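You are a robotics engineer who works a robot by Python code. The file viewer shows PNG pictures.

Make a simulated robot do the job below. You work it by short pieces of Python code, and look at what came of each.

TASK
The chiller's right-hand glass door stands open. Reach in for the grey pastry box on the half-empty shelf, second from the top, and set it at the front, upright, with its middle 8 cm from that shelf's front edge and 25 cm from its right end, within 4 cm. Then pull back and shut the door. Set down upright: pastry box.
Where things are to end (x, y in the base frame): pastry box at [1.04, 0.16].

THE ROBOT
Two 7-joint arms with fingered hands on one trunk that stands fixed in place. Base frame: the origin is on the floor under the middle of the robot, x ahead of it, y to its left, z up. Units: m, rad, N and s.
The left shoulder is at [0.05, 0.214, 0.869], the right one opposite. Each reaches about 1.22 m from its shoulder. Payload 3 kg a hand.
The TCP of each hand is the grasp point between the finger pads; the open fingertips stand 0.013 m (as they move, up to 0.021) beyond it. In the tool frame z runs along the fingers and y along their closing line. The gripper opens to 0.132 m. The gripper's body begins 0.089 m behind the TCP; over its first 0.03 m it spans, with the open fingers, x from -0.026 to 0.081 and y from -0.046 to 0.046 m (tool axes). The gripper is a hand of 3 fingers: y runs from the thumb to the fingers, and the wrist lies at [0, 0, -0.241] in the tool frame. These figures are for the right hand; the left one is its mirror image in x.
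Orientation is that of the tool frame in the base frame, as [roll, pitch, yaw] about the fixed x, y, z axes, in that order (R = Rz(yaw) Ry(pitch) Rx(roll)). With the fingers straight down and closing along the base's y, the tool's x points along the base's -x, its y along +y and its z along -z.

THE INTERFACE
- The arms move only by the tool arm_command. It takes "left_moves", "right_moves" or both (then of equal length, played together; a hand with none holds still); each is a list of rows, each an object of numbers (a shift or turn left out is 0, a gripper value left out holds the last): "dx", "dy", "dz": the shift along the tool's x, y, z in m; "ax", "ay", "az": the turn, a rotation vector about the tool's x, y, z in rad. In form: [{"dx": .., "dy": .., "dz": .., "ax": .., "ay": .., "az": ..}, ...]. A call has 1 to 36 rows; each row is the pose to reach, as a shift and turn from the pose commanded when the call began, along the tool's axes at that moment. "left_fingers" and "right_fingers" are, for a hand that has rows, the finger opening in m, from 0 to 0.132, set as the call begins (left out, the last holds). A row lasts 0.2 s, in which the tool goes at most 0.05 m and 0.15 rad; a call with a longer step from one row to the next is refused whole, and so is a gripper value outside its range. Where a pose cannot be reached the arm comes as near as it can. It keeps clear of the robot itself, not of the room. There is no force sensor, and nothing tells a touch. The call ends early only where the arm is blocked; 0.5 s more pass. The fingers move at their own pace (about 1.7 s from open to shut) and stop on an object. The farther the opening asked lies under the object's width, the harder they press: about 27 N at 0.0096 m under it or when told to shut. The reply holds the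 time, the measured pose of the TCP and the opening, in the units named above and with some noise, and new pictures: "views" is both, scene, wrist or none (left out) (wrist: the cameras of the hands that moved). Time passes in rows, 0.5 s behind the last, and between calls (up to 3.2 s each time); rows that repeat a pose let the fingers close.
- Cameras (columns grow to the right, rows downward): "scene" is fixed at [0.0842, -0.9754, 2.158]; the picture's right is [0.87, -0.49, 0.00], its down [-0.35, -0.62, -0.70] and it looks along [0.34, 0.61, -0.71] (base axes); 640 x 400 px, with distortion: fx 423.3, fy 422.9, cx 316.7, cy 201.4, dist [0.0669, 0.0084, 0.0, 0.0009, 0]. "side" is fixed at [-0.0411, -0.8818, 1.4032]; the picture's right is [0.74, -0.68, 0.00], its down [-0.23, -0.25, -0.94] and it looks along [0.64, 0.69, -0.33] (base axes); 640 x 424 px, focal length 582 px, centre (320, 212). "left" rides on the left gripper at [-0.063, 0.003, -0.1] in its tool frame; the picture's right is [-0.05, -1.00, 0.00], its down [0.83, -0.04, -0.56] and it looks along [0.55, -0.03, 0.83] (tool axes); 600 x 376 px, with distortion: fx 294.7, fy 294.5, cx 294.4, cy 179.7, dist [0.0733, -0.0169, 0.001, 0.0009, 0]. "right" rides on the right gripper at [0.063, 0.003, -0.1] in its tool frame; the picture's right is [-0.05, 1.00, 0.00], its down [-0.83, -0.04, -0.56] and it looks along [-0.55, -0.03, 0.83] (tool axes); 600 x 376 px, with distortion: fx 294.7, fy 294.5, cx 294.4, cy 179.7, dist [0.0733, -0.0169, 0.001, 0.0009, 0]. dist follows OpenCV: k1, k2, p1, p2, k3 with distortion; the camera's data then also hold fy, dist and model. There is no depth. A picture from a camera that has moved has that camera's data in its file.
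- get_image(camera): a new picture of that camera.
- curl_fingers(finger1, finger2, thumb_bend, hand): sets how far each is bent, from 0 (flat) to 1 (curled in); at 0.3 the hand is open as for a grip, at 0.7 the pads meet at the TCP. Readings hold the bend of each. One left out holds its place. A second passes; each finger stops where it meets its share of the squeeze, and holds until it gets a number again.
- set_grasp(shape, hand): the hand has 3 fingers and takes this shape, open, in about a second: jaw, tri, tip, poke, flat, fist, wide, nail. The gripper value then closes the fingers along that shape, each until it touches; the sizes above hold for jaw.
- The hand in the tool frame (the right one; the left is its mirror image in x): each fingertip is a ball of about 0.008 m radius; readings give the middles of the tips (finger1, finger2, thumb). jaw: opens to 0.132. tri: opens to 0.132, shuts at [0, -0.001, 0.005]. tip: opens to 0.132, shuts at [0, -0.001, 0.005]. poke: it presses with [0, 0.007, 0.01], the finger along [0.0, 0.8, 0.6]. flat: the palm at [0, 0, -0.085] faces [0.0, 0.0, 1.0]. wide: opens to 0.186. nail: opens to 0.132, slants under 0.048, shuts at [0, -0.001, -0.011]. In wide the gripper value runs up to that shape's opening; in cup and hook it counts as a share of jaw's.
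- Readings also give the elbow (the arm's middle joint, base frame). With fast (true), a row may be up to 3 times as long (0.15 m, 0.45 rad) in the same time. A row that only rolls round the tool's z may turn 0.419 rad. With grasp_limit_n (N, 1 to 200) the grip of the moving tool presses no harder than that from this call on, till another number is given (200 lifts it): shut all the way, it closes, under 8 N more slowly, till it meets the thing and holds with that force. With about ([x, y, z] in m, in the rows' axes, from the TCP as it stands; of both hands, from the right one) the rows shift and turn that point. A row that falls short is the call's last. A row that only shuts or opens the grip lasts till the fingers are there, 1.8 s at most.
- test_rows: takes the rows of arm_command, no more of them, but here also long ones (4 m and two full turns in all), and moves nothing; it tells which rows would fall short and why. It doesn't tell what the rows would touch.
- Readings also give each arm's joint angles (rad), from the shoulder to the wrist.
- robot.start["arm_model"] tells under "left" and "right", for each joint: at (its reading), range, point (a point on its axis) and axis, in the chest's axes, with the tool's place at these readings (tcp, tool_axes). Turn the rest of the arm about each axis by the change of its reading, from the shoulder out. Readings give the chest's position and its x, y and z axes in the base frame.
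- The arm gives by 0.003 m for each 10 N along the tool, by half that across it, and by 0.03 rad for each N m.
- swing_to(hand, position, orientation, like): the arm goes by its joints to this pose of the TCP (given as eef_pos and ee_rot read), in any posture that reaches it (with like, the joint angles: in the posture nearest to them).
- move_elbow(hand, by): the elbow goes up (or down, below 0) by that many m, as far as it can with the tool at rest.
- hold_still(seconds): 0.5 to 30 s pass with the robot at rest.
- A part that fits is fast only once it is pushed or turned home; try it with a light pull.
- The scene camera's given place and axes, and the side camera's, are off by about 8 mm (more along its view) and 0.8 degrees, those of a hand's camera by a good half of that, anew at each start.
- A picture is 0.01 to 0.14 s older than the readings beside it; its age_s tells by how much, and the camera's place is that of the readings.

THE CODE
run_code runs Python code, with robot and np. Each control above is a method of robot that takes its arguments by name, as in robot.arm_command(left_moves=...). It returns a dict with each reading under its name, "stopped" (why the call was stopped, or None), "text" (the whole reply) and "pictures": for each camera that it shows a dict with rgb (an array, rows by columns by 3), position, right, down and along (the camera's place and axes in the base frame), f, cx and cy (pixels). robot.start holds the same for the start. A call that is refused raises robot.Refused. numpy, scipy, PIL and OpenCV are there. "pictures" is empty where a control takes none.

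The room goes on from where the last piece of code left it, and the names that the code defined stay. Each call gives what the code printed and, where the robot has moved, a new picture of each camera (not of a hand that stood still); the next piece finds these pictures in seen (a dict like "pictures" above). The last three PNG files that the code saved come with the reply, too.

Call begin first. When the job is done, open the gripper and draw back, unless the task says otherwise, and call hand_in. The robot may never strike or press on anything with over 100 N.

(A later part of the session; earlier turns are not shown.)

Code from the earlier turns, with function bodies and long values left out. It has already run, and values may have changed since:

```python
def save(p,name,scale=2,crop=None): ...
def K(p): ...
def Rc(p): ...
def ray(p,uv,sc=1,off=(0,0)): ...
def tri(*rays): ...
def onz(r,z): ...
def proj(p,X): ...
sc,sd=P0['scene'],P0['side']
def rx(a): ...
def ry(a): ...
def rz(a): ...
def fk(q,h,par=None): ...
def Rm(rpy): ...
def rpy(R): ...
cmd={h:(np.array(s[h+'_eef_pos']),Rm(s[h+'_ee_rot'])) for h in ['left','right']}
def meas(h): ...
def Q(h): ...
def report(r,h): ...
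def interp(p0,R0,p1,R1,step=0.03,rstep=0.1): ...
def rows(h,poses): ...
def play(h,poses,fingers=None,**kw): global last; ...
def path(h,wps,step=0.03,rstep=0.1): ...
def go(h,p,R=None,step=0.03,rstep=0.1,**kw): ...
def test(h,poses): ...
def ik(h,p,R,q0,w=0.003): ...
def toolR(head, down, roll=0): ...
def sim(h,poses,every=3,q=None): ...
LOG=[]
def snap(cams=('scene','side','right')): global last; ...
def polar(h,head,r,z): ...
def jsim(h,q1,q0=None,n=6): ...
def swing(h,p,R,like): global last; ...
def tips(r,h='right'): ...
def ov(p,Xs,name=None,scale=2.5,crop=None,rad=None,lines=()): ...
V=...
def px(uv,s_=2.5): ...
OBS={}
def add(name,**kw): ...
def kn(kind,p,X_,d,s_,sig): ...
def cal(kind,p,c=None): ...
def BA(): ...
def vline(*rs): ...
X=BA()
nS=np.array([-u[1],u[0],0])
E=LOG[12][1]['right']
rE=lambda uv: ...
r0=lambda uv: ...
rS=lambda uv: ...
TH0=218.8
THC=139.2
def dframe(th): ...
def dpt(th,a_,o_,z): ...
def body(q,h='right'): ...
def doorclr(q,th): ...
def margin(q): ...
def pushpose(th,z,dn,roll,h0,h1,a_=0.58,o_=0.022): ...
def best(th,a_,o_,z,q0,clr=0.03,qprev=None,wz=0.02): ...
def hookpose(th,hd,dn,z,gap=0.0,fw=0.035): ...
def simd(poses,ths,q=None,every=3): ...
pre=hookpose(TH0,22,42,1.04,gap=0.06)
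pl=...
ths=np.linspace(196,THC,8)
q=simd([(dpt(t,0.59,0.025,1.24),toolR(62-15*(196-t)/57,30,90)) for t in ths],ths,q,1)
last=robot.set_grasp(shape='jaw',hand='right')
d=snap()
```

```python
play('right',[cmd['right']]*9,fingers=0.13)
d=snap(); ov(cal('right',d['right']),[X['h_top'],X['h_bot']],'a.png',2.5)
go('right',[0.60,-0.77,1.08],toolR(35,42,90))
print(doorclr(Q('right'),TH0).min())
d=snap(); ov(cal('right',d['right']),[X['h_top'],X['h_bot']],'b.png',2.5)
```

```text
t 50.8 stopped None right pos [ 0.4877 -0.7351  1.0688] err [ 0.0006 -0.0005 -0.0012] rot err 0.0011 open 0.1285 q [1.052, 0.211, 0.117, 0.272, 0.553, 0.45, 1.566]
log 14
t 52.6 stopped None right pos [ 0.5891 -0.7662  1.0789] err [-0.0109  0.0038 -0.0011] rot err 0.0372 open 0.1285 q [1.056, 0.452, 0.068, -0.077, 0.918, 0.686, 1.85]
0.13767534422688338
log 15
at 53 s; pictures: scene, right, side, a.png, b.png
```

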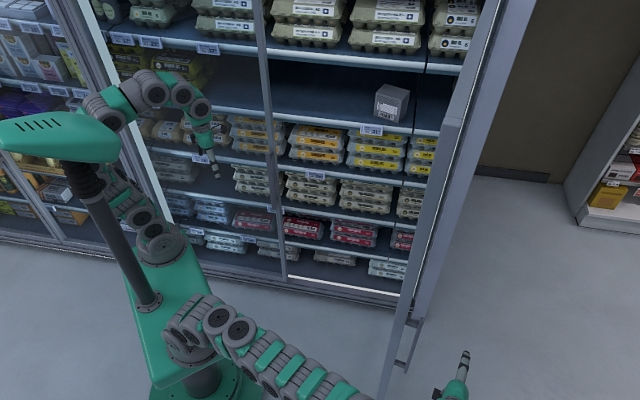

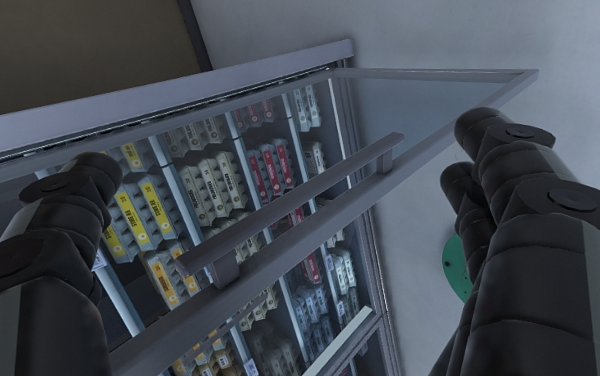

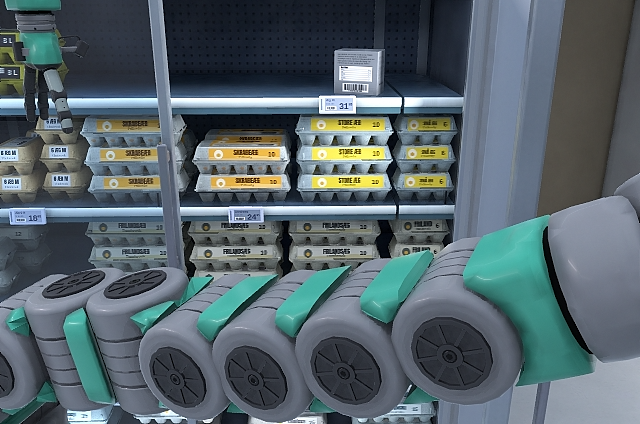

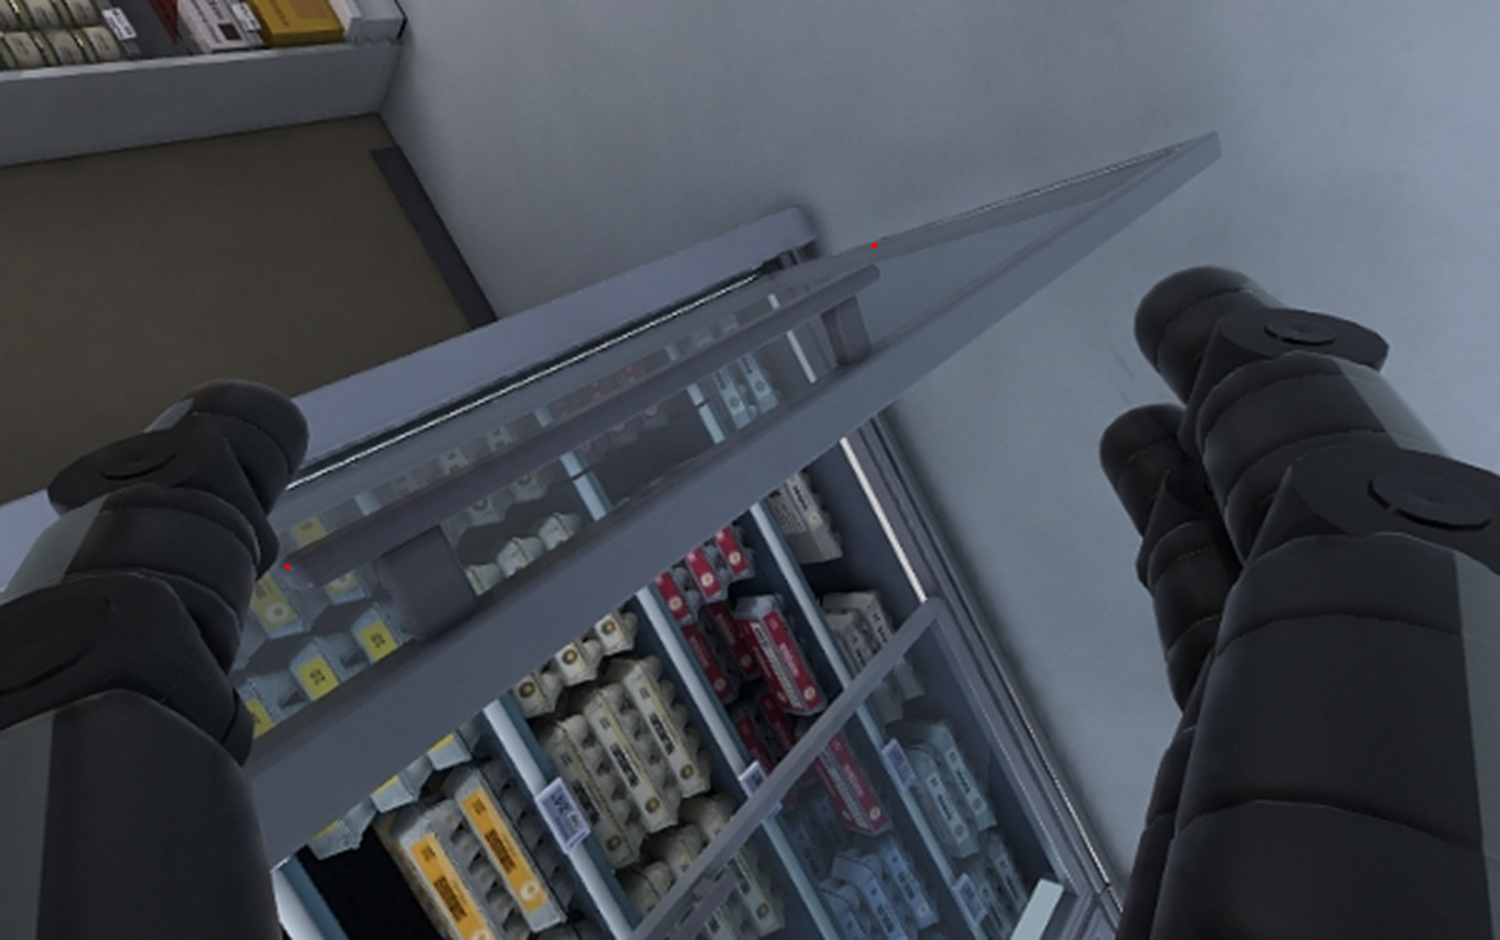

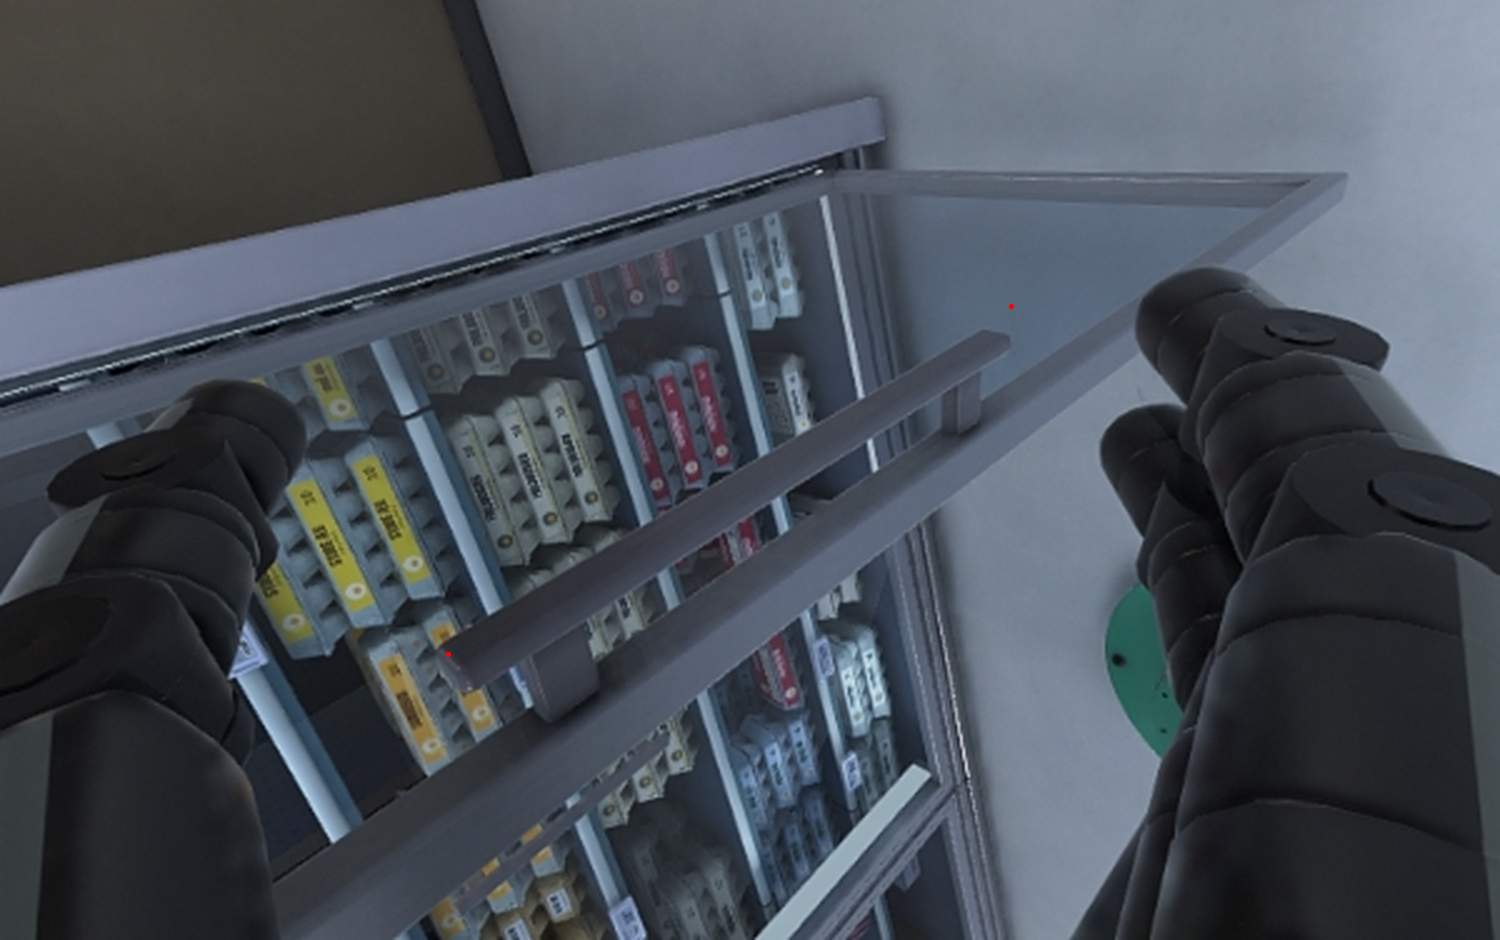

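```python
V['F']=('right',LOG[14][1]['right']);V['G']=('right',LOG[15][1]['right'])
add('h_top',F=(292,573),G=(453,668));add('h_bot',F=(875,272),G=(998,337))
add('dout',F=(1216,132),G=(1347,174));add('dcorner',F=(1221,153),G=(1341,200))
add('tag24',F=(563,815));add('slit4',G=(590,346));add('slit3',G=(410,416));add('slit5',G=(722,294))
add('post_lo',F=(474,611),G=(598,692));add('post_hi',F=(420,642),G=(546,722))
add('hinge_out',F=(790,268),G=(833,172));add('ldcorner',F=(940,602))
V['E']=('right',E);OBS['ldcorner']['E']=px((190,762),5)+[180,90]
del OBS['ldcorner']['r0'];del OBS['lh_bot']
X=BA()
```

```text
scene [ 0.0047  0.0034 -0.0099  0.0029 -0.0104  0.0002]
side [ 0.0036  0.0028 -0.0017 -0.0093 -0.0081 -0.0002]
right [0.0017 0.0014 0.0022 0.0047 0.013  0.0016]
left [-0.0001 -0.0014  0.0062 -0.0017 -0.0078 -0.0007]
rms 0.8176992192527807
TL [0.837  0.3958 1.2838] [0.5, 1.2, 0.6, 0.4, 0.2]
TR [0.8974 0.3047 1.2835] [0.4, 1.4, 0.1, 1.0, 0.6]
BL [0.8355 0.3943 1.1813] [0.5, 0.6, 0.5, 0.1, 0.0]
BR [0.8944 0.3027 1.1809] [0.4, 0.7, 0.1, 0.1]
TRb [0.9594 0.3441 1.2838] [0.4, 1.1, 0.4, 0.8, 0.4]
TLb [0.8884 0.4179 1.2883] [0.3, 0.3]
tagBL [0.8943 0.1487 1.1463] [0.6, 0.4]
tagTL [0.9085 0.1591 1.1818] [1.9, 1.0]
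slitback [1.3994 0.4109 1.1736] [0.7, 1.0, 0.5, 0.3]
egg [0.934  0.1843 1.0313] [0.5, 0.5, 0.2]
egg2 [0.7364 0.3582 1.0314] [1.0, 0.6, 0.1]
slit2 [1.0636 0.0369 1.1772] [0.5, 0.3, 0.4]
slit3 [1.0663 0.0389 0.8985] [2.1, 0.6, 0.6, 0.9]
slit4 [1.0629 0.0365 0.6206] [0.9, 4.4, 0.8, 0.1]
slit5 [1.0626 0.0362 0.3447] [0.1, 2.8, 0.5, 0.6, 0.9]
tag31 [0.9299 0.1258 1.1641] [0.1, 0.5, 0.2]
tag24 [0.7544 0.2767 0.8875] [0.8, 1.0, 0.3, 1.6]
lh_top [0.5388 0.2695 1.101 ] [0.1, 0.3]
h_top [ 0.6122 -0.605   1.105 ] [1.7, 0.2, 1.0, 0.6]
h_bot [ 0.6148 -0.6011  0.7734] [1.9, 3.0, 2.4, 2.9, 1.7]
dcorner [ 0.562  -0.5553  0.1361] [1.0, 0.3, 0.1, 0.7, 1.0]
ldcorner [0.5702 0.2911 0.1553] [1.2, 0.6, 0.3]
dout [ 0.5769 -0.5739  0.1384] [0.1, 0.1]
post_lo [ 0.5816 -0.5778  1.0648] [0.0, 0.0]
post_hi [ 0.5838 -0.5766  1.0845] [0.6, 0.6]
hinge_out [ 1.0894 -0.1467  0.1245] [2.4, 5.1]
at 53 s; pictures: none, as the robot has not moved
```

```python
def hookpose(th,hd,dn,z,gap=0.0,fw=0.035):
    R=toolR(hd,dn,90);c=dpt(th,0.656,0.052,z)
    return c+R[:,0]*(0.032+gap)+R[:,2]*fw,R
play('right',[cmd['right']]*9,fingers=0.012)
pl=path('right',[([0.59,-0.73,1.04],toolR(24,42,90)),hookpose(TH0,22,42,1.03,gap=0.05),hookpose(TH0,22,42,1.03,gap=0.015)],step=0.015)
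simd(pl,TH0)
play('right',pl)
d=snap(); save(d['scene'],'a.png',6,(340,270,500,400))
```

```text
t 56.5 stopped None right pos [ 0.5887 -0.7664  1.0784] err [-0.0113  0.0036 -0.0016] rot err 0.0359 open 0.0109 q [1.058, 0.452, 0.068, -0.077, 0.92, 0.686, 1.848]
0 218.8 [ 0.597 -0.76   1.07 ] [ 0.82  0.43  0.21 -0.04  0.81  0.68  1.74] err 0.000 arm 0.213 hand 0.160 fing 0.128 marg 0.00 elbow [ 0.29 -0.67  1.21]
3 218.8 [ 0.59 -0.73  1.04] [ 0.22  0.37  0.55 -0.03  0.47  0.65  1.63] err 0.000 arm 0.180 hand 0.128 fing 0.097 marg 0.09 elbow [ 0.3  -0.59  1.21]
6 218.8 [ 0.623 -0.704  1.026] [ 0.08  0.37  0.6  -0.03  0.44  0.63  1.65] err 0.000 arm 0.154 hand 0.087 fing 0.063 marg 0.06 elbow [ 0.32 -0.56  1.2 ]
9 218.8 [ 0.655 -0.678  1.011] [-0.03  0.37  0.63 -0.03  0.43  0.61  1.67] err 0.000 arm 0.116 hand 0.048 fing 0.040 marg 0.00 elbow [ 0.34 -0.54  1.19]
12 218.8 [ 0.657 -0.648  1.007] [-0.06  0.26  0.63  0.07  0.09  0.5   1.64] err 0.000 arm 0.088 hand 0.021 fing 0.014 marg 0.00 elbow [ 0.31 -0.53  1.23]
13 218.8 [ 0.653 -0.637  1.007] [-0.04  0.22  0.63  0.11 -0.01  0.47  1.66] err 0.000 arm 0.082 hand 0.015 fing 0.002 marg 0.00 elbow [ 0.29 -0.53  1.24]
t 60.1 stopped None right pos [ 0.6453 -0.6355  1.0031] err [-0.0078  0.0019 -0.0035] rot err 0.0347 open 0.0109 q [0.934, 0.236, 0.005, 0.318, 0.913, 0.363, 1.431]
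log 16
at 60 s; pictures: scene, right, side, a.png
```

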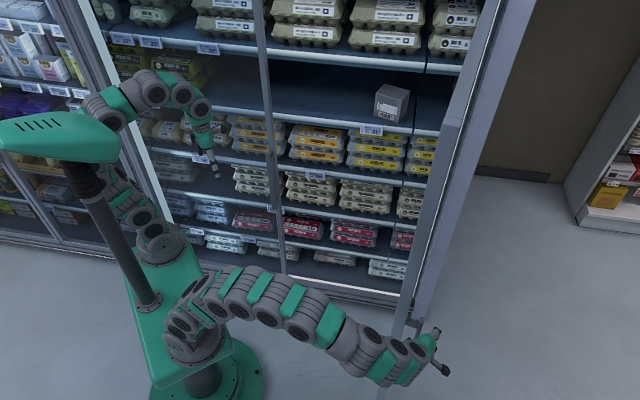

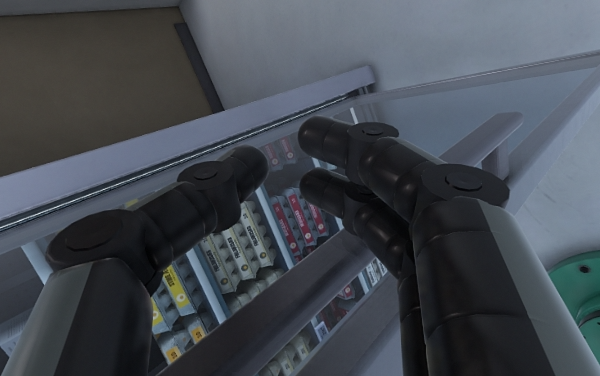

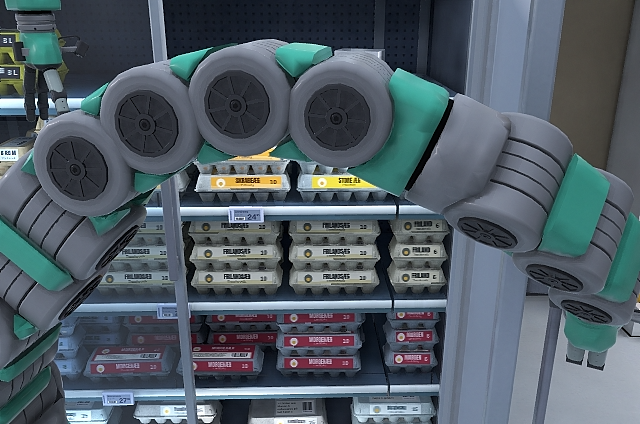

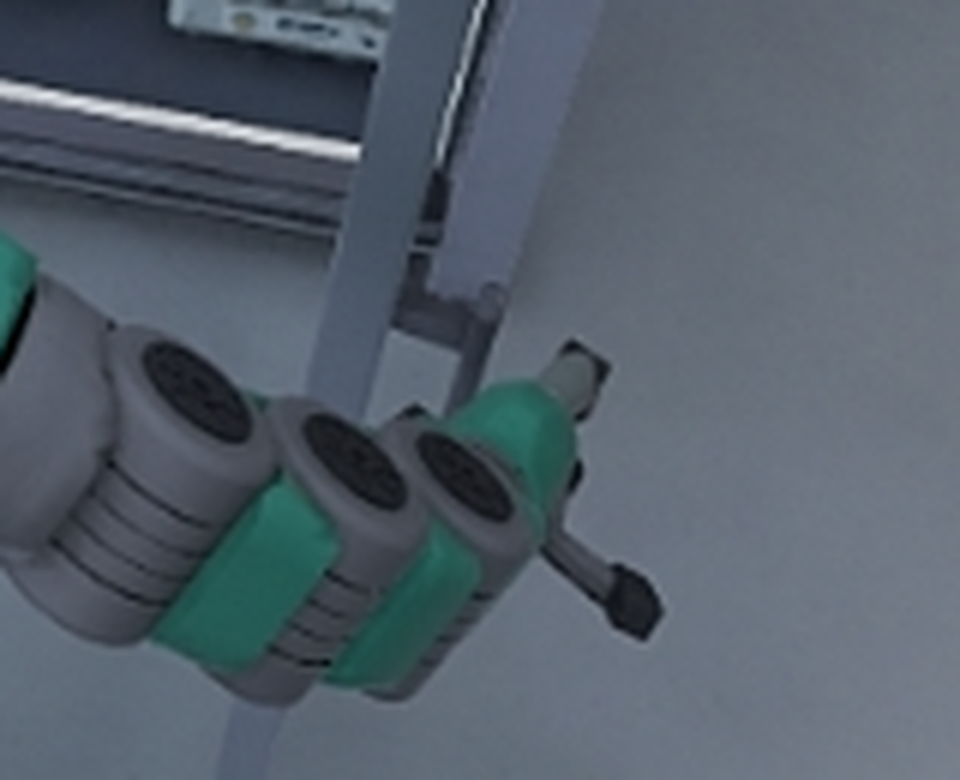

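```python
cmd['right']=meas('right')
def doorangle(pic,z=1.105):
    pass
pl=path('right',[hookpose(TH0,22,42,1.03,gap=0.008)],step=0.006)
pl+=[hookpose(t,22,42,1.03,gap=0.008*max(0,1-(TH0-t)/2)) for t in np.linspace(TH0,213,14)[1:]]
play('right',pl)
print(last['right_fingertips'])
d=snap(); a,o=dframe(213)
ov(cal('scene',d['scene']),[dpt(213,0.656,0.052,1.105)],'a.png',4,(300,200,500,400),lines=[(dpt(213,0.665,0.008,0.14),dpt(213,0.665,0.008,1.9))])
```

```text
t 63.5 stopped None right pos [ 0.6042 -0.5727  1.008 ] err [-0.0001  0.0001  0.0014] rot err 0.0082 open 0.0112 q [0.922, 0.178, 0.019, 0.398, 0.953, 0.342, 1.293]
[[0.0124, 0.0146, 0.0052], [-0.0118, 0.0144, 0.005], [0.0004, -0.0143, 0.0042]]
log 17
at 64 s; pictures: scene, right, side, a.png
```

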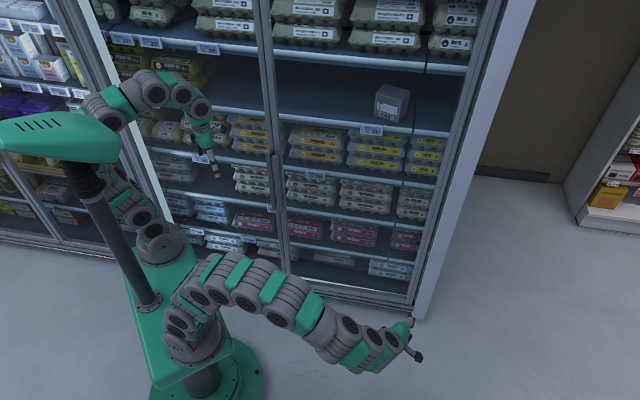

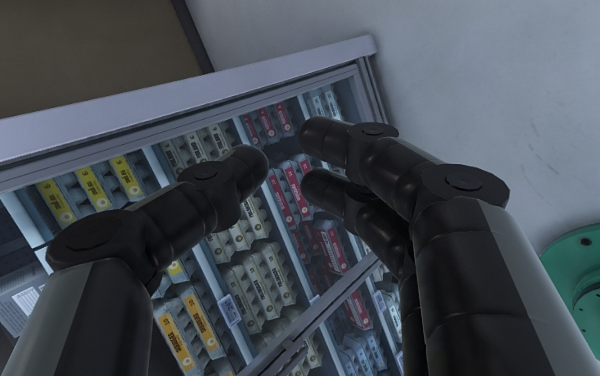

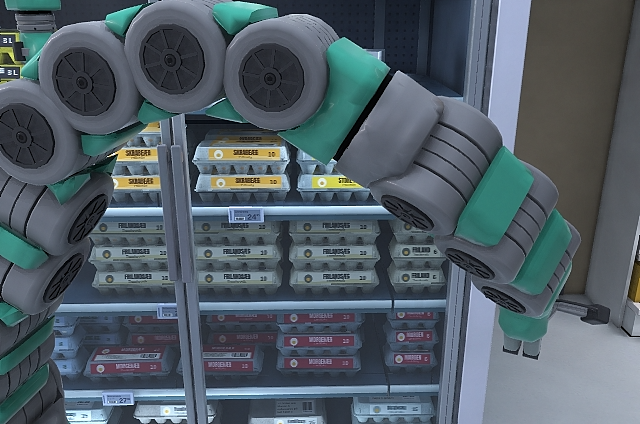

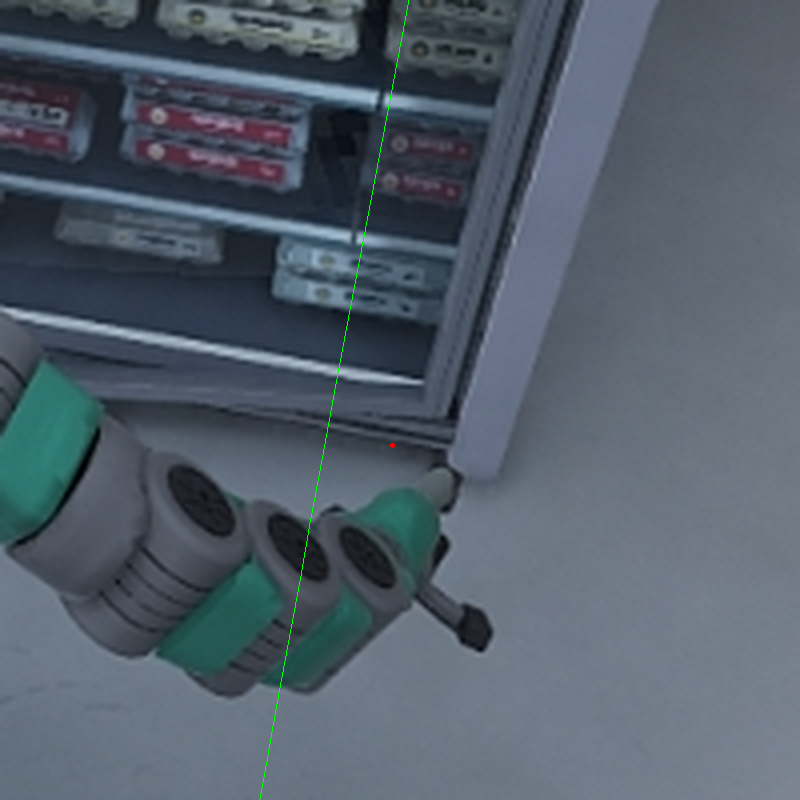

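```python
last=robot.hold_still(seconds=3)
pl=path('right',[([0.56,-0.40,1.12],toolR(25,50,60)),([0.54,-0.15,1.22],toolR(40,45,20)),([0.53,0.02,1.26],toolR(62,30,0))])
simd(pl,THC,every=4);r=test('right',pl)
if 'every row' in r['text']:
    play('right',pl,fingers=0.13)
    d=snap(); save(d['right'],'a.png',2.5); save(d['scene'],'b.png',5,(220,30,500,330)); save(d['side'],'c.png',2.5)
```

```text
0 139.2 [ 0.599 -0.551  1.021] [0.9  0.16 0.02 0.41 0.94 0.34 1.25] err 0.000 arm 0.586 hand 0.636 fing 0.598 marg 0.94 elbow [ 0.26 -0.49  1.36]
4 139.2 [ 0.577 -0.465  1.077] [ 0.82  0.08 -0.01  0.44  0.87  0.35  1.15] err 0.000 arm 0.586 hand 0.581 fing 0.542 marg 0.81 elbow [ 0.23 -0.41  1.41]
8 139.2 [ 0.558 -0.375  1.13 ] [ 0.71  0.02 -0.03  0.46  0.81  0.36  1.05] err 0.000 arm 0.584 hand 0.523 fing 0.484 marg 0.74 elbow [ 0.2  -0.33  1.45]
12 139.2 [ 0.55  -0.275  1.17 ] [ 0.54 -0.03 -0.01  0.48  0.8   0.36  0.85] err 0.000 arm 0.526 hand 0.444 fing 0.420 marg 0.68 elbow [ 0.17 -0.28  1.47]
16 139.2 [ 0.542 -0.175  1.21 ] [ 0.35 -0.05 -0.02  0.47  0.79  0.36  0.71] err 0.000 arm 0.465 hand 0.363 fing 0.358 marg 0.70 elbow [ 0.15 -0.24  1.48]
20 139.2 [ 0.536 -0.086  1.235] [ 0.17 -0.06  0.02  0.48  0.84  0.34  0.47] err 0.000 arm 0.422 hand 0.305 fing 0.309 marg 0.68 elbow [ 0.15 -0.24  1.48]
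24 139.2 [ 0.531 -0.001  1.255] [ 0.   -0.04  0.08  0.47  0.89  0.32  0.18] err 0.000 arm 0.376 hand 0.255 fing 0.252 marg 0.68 elbow [ 0.17 -0.25  1.47]
25 139.2 [0.53 0.02 1.26] [-0.04 -0.03  0.09  0.47  0.89  0.32  0.11] err 0.000 arm 0.361 hand 0.243 fing 0.235 marg 0.70 elbow [ 0.18 -0.25  1.47]
every row is in reach
right fingertips at the last pose, as now bent (base frame): [[0.55, 0.021, 1.272], [0.544, 0.011, 1.251], [0.521, 0.029, 1.262]]
t 72.8 stopped None right pos [0.5333 0.0201 1.2638] err [0.0033 0.0001 0.0038] rot err 0.0077 open 0.1297 q [-0.051, -0.033, 0.098, 0.466, 0.867, 0.319, 0.141]
log 18
at 73 s; pictures: scene, right, side, a.png, b.png, c.png
```

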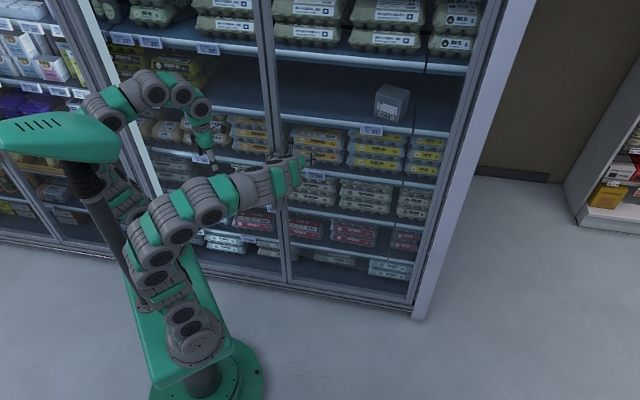

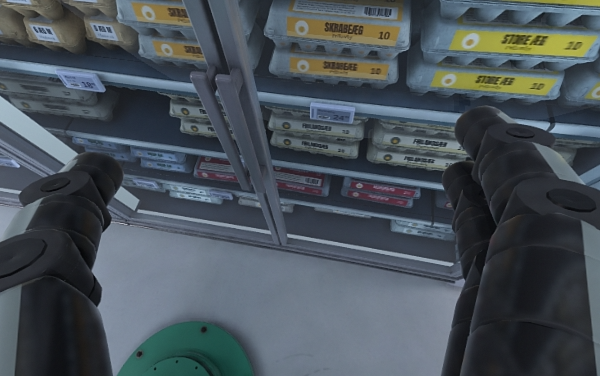

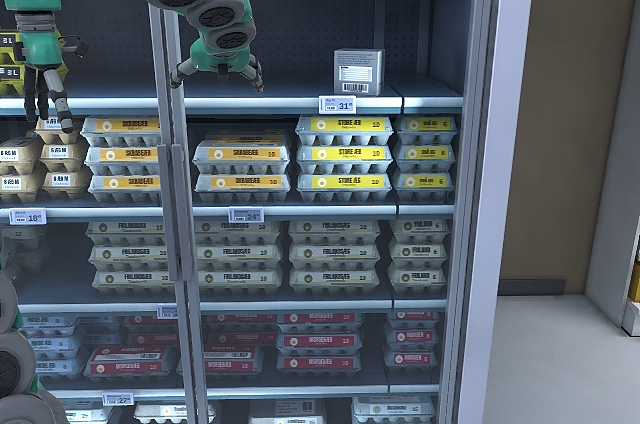

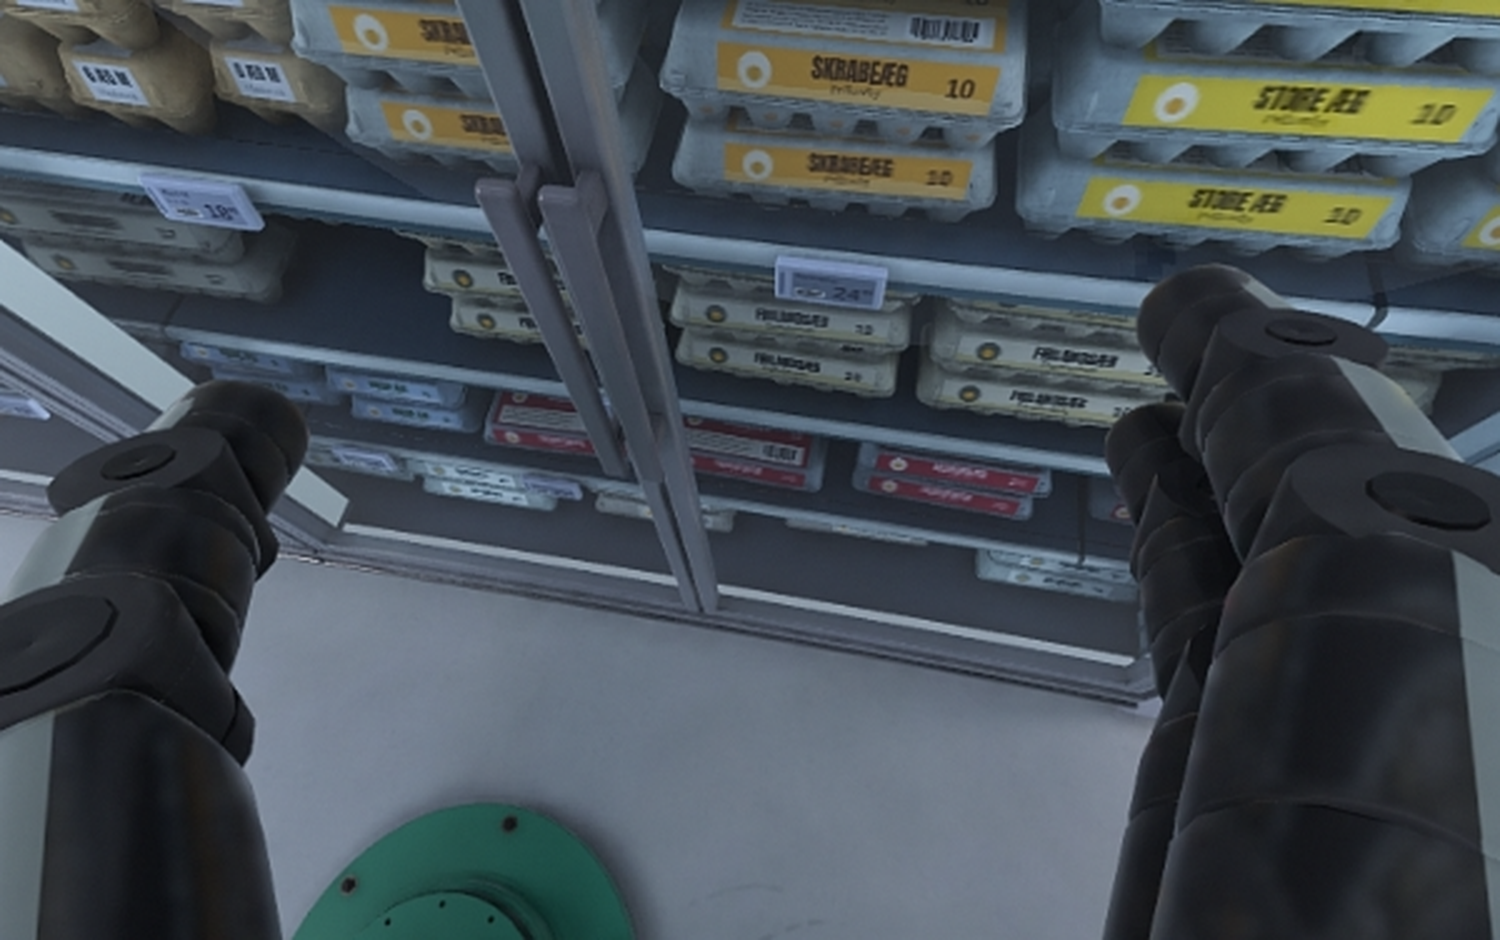

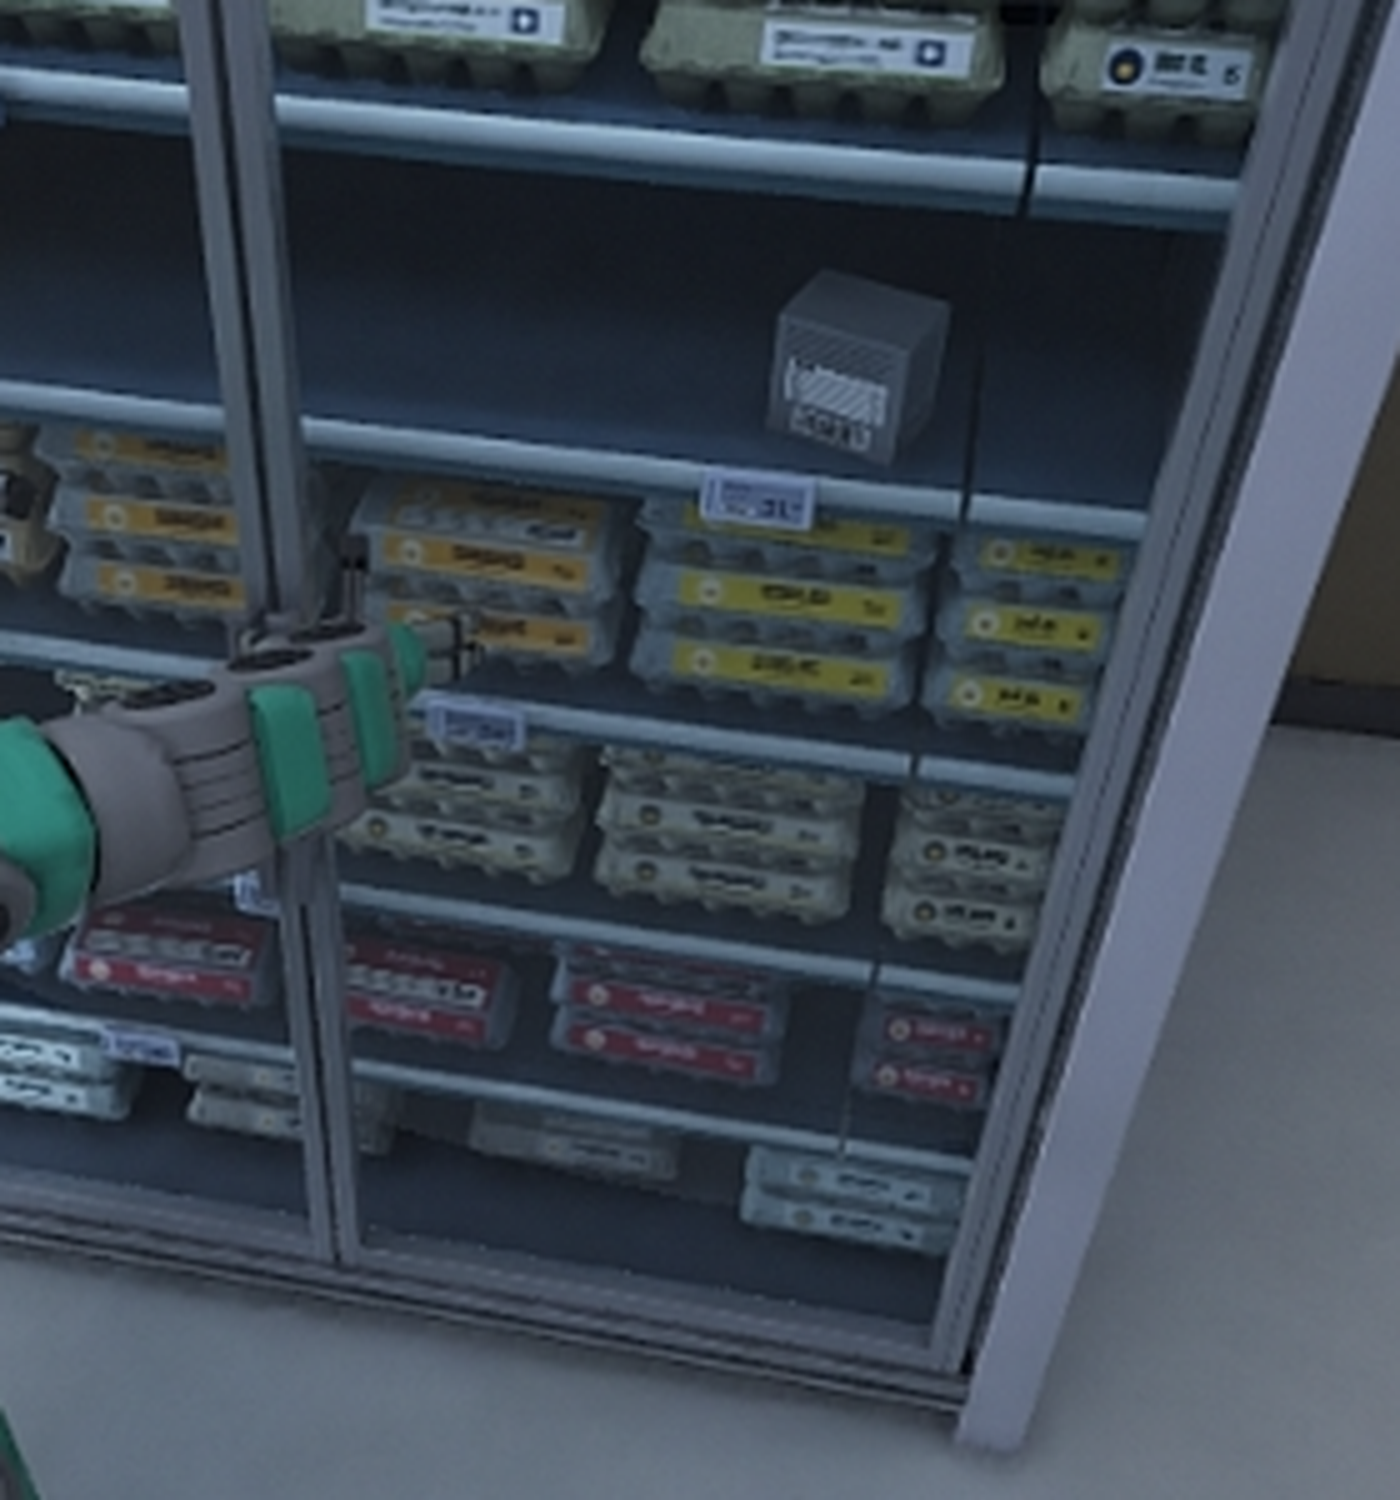

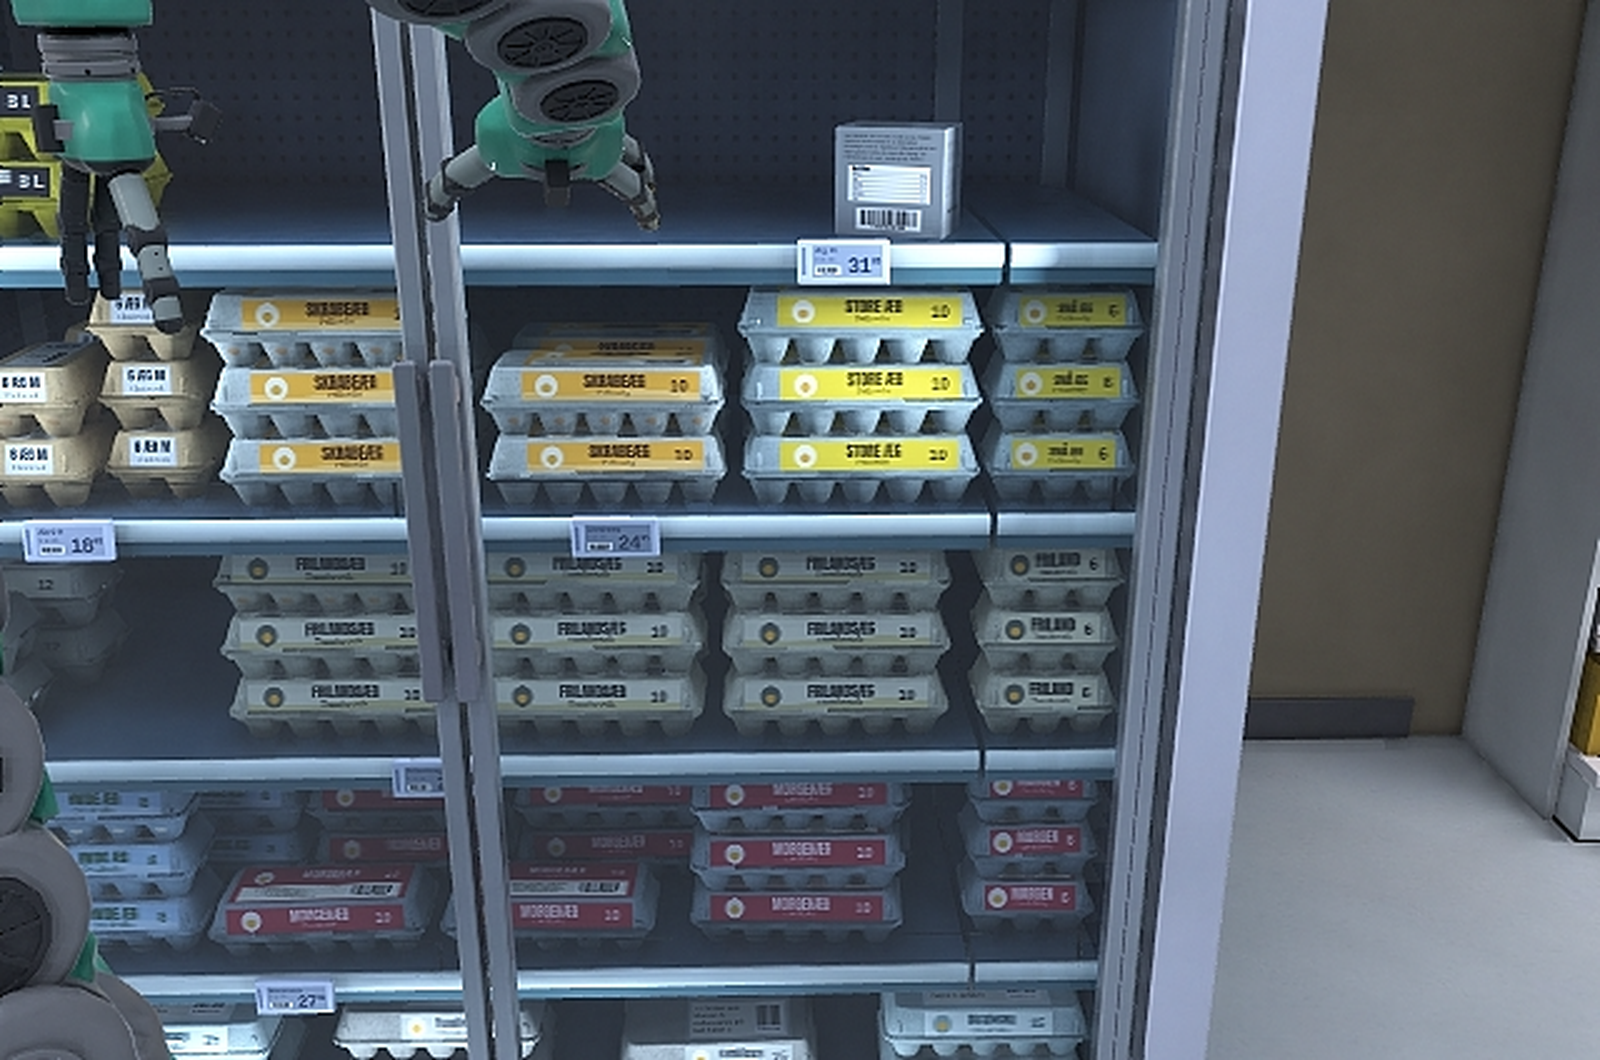

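```python
Wc=cal('right',d['right']);sdC=cal('side',sd);scC=cal('scene',sc)
hl,hr=onz(ray(Wc,(495,187),2.5),1.103),onz(ray(Wc,(558,194),2.5),1.103)
print('handles',hl,hr,'right minus left, into the chiller',(hr-hl)@nS)
bl,br=[tri(ray(sdC,a_,2.5),ray(scC,b_,5,(220,30)))[0] for a_,b_ in [((835,125),(779,313)),((947,128),(905,347))]]
w=bl-br;w[2]=0;nn=np.array([w[1],-w[0],0])/np.linalg.norm(w);print('box top corners',bl,br,'centre',(bl+br)/2+0.0375*nn)
cmd['right']=meas('right')
pl=path('right',[([0.45,-0.22,1.22],toolR(10,70,0))]);r=test('right',pl)
if 'every row' in r['text']: play('right',pl,fingers=0.13)
```

```text
handles [0.5408 0.2726 1.103 ] [0.5652 0.2522 1.103 ] right minus left, into the chiller 0.0007243247397888126
box top corners [0.9763 0.1846 1.2848] [1.0327 0.0934 1.285 ] centre [1.0364 0.1587 1.2849]
every row is in reach
right fingertips at the last pose, as now bent (base frame): [[0.476, -0.291, 1.22], [0.455, -0.296, 1.211], [0.439, -0.149, 1.217]]
t 75.6 stopped None right pos [ 0.4495 -0.223   1.2191] err [-0.0005 -0.003  -0.0009] rot err 0.0039 open 0.1297 q [0.538, -0.099, -0.246, 0.405, 0.719, 0.524, 0.866]
at 76 s; pictures: scene, right, side
```

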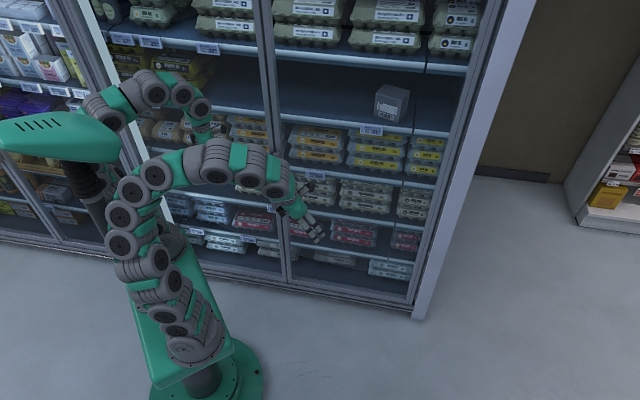

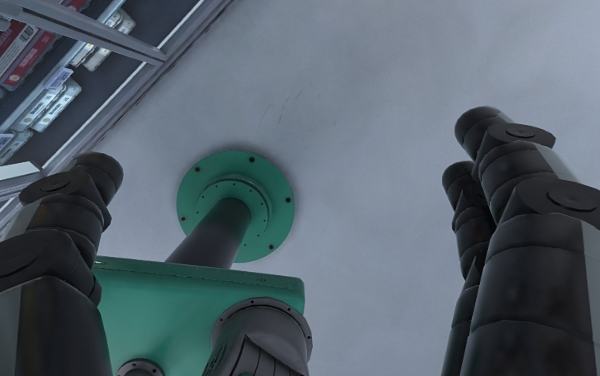

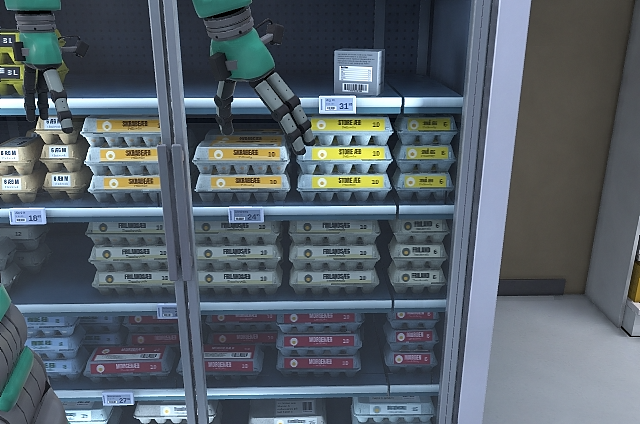

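Request:
hand_in()

```text
Handed in.
```

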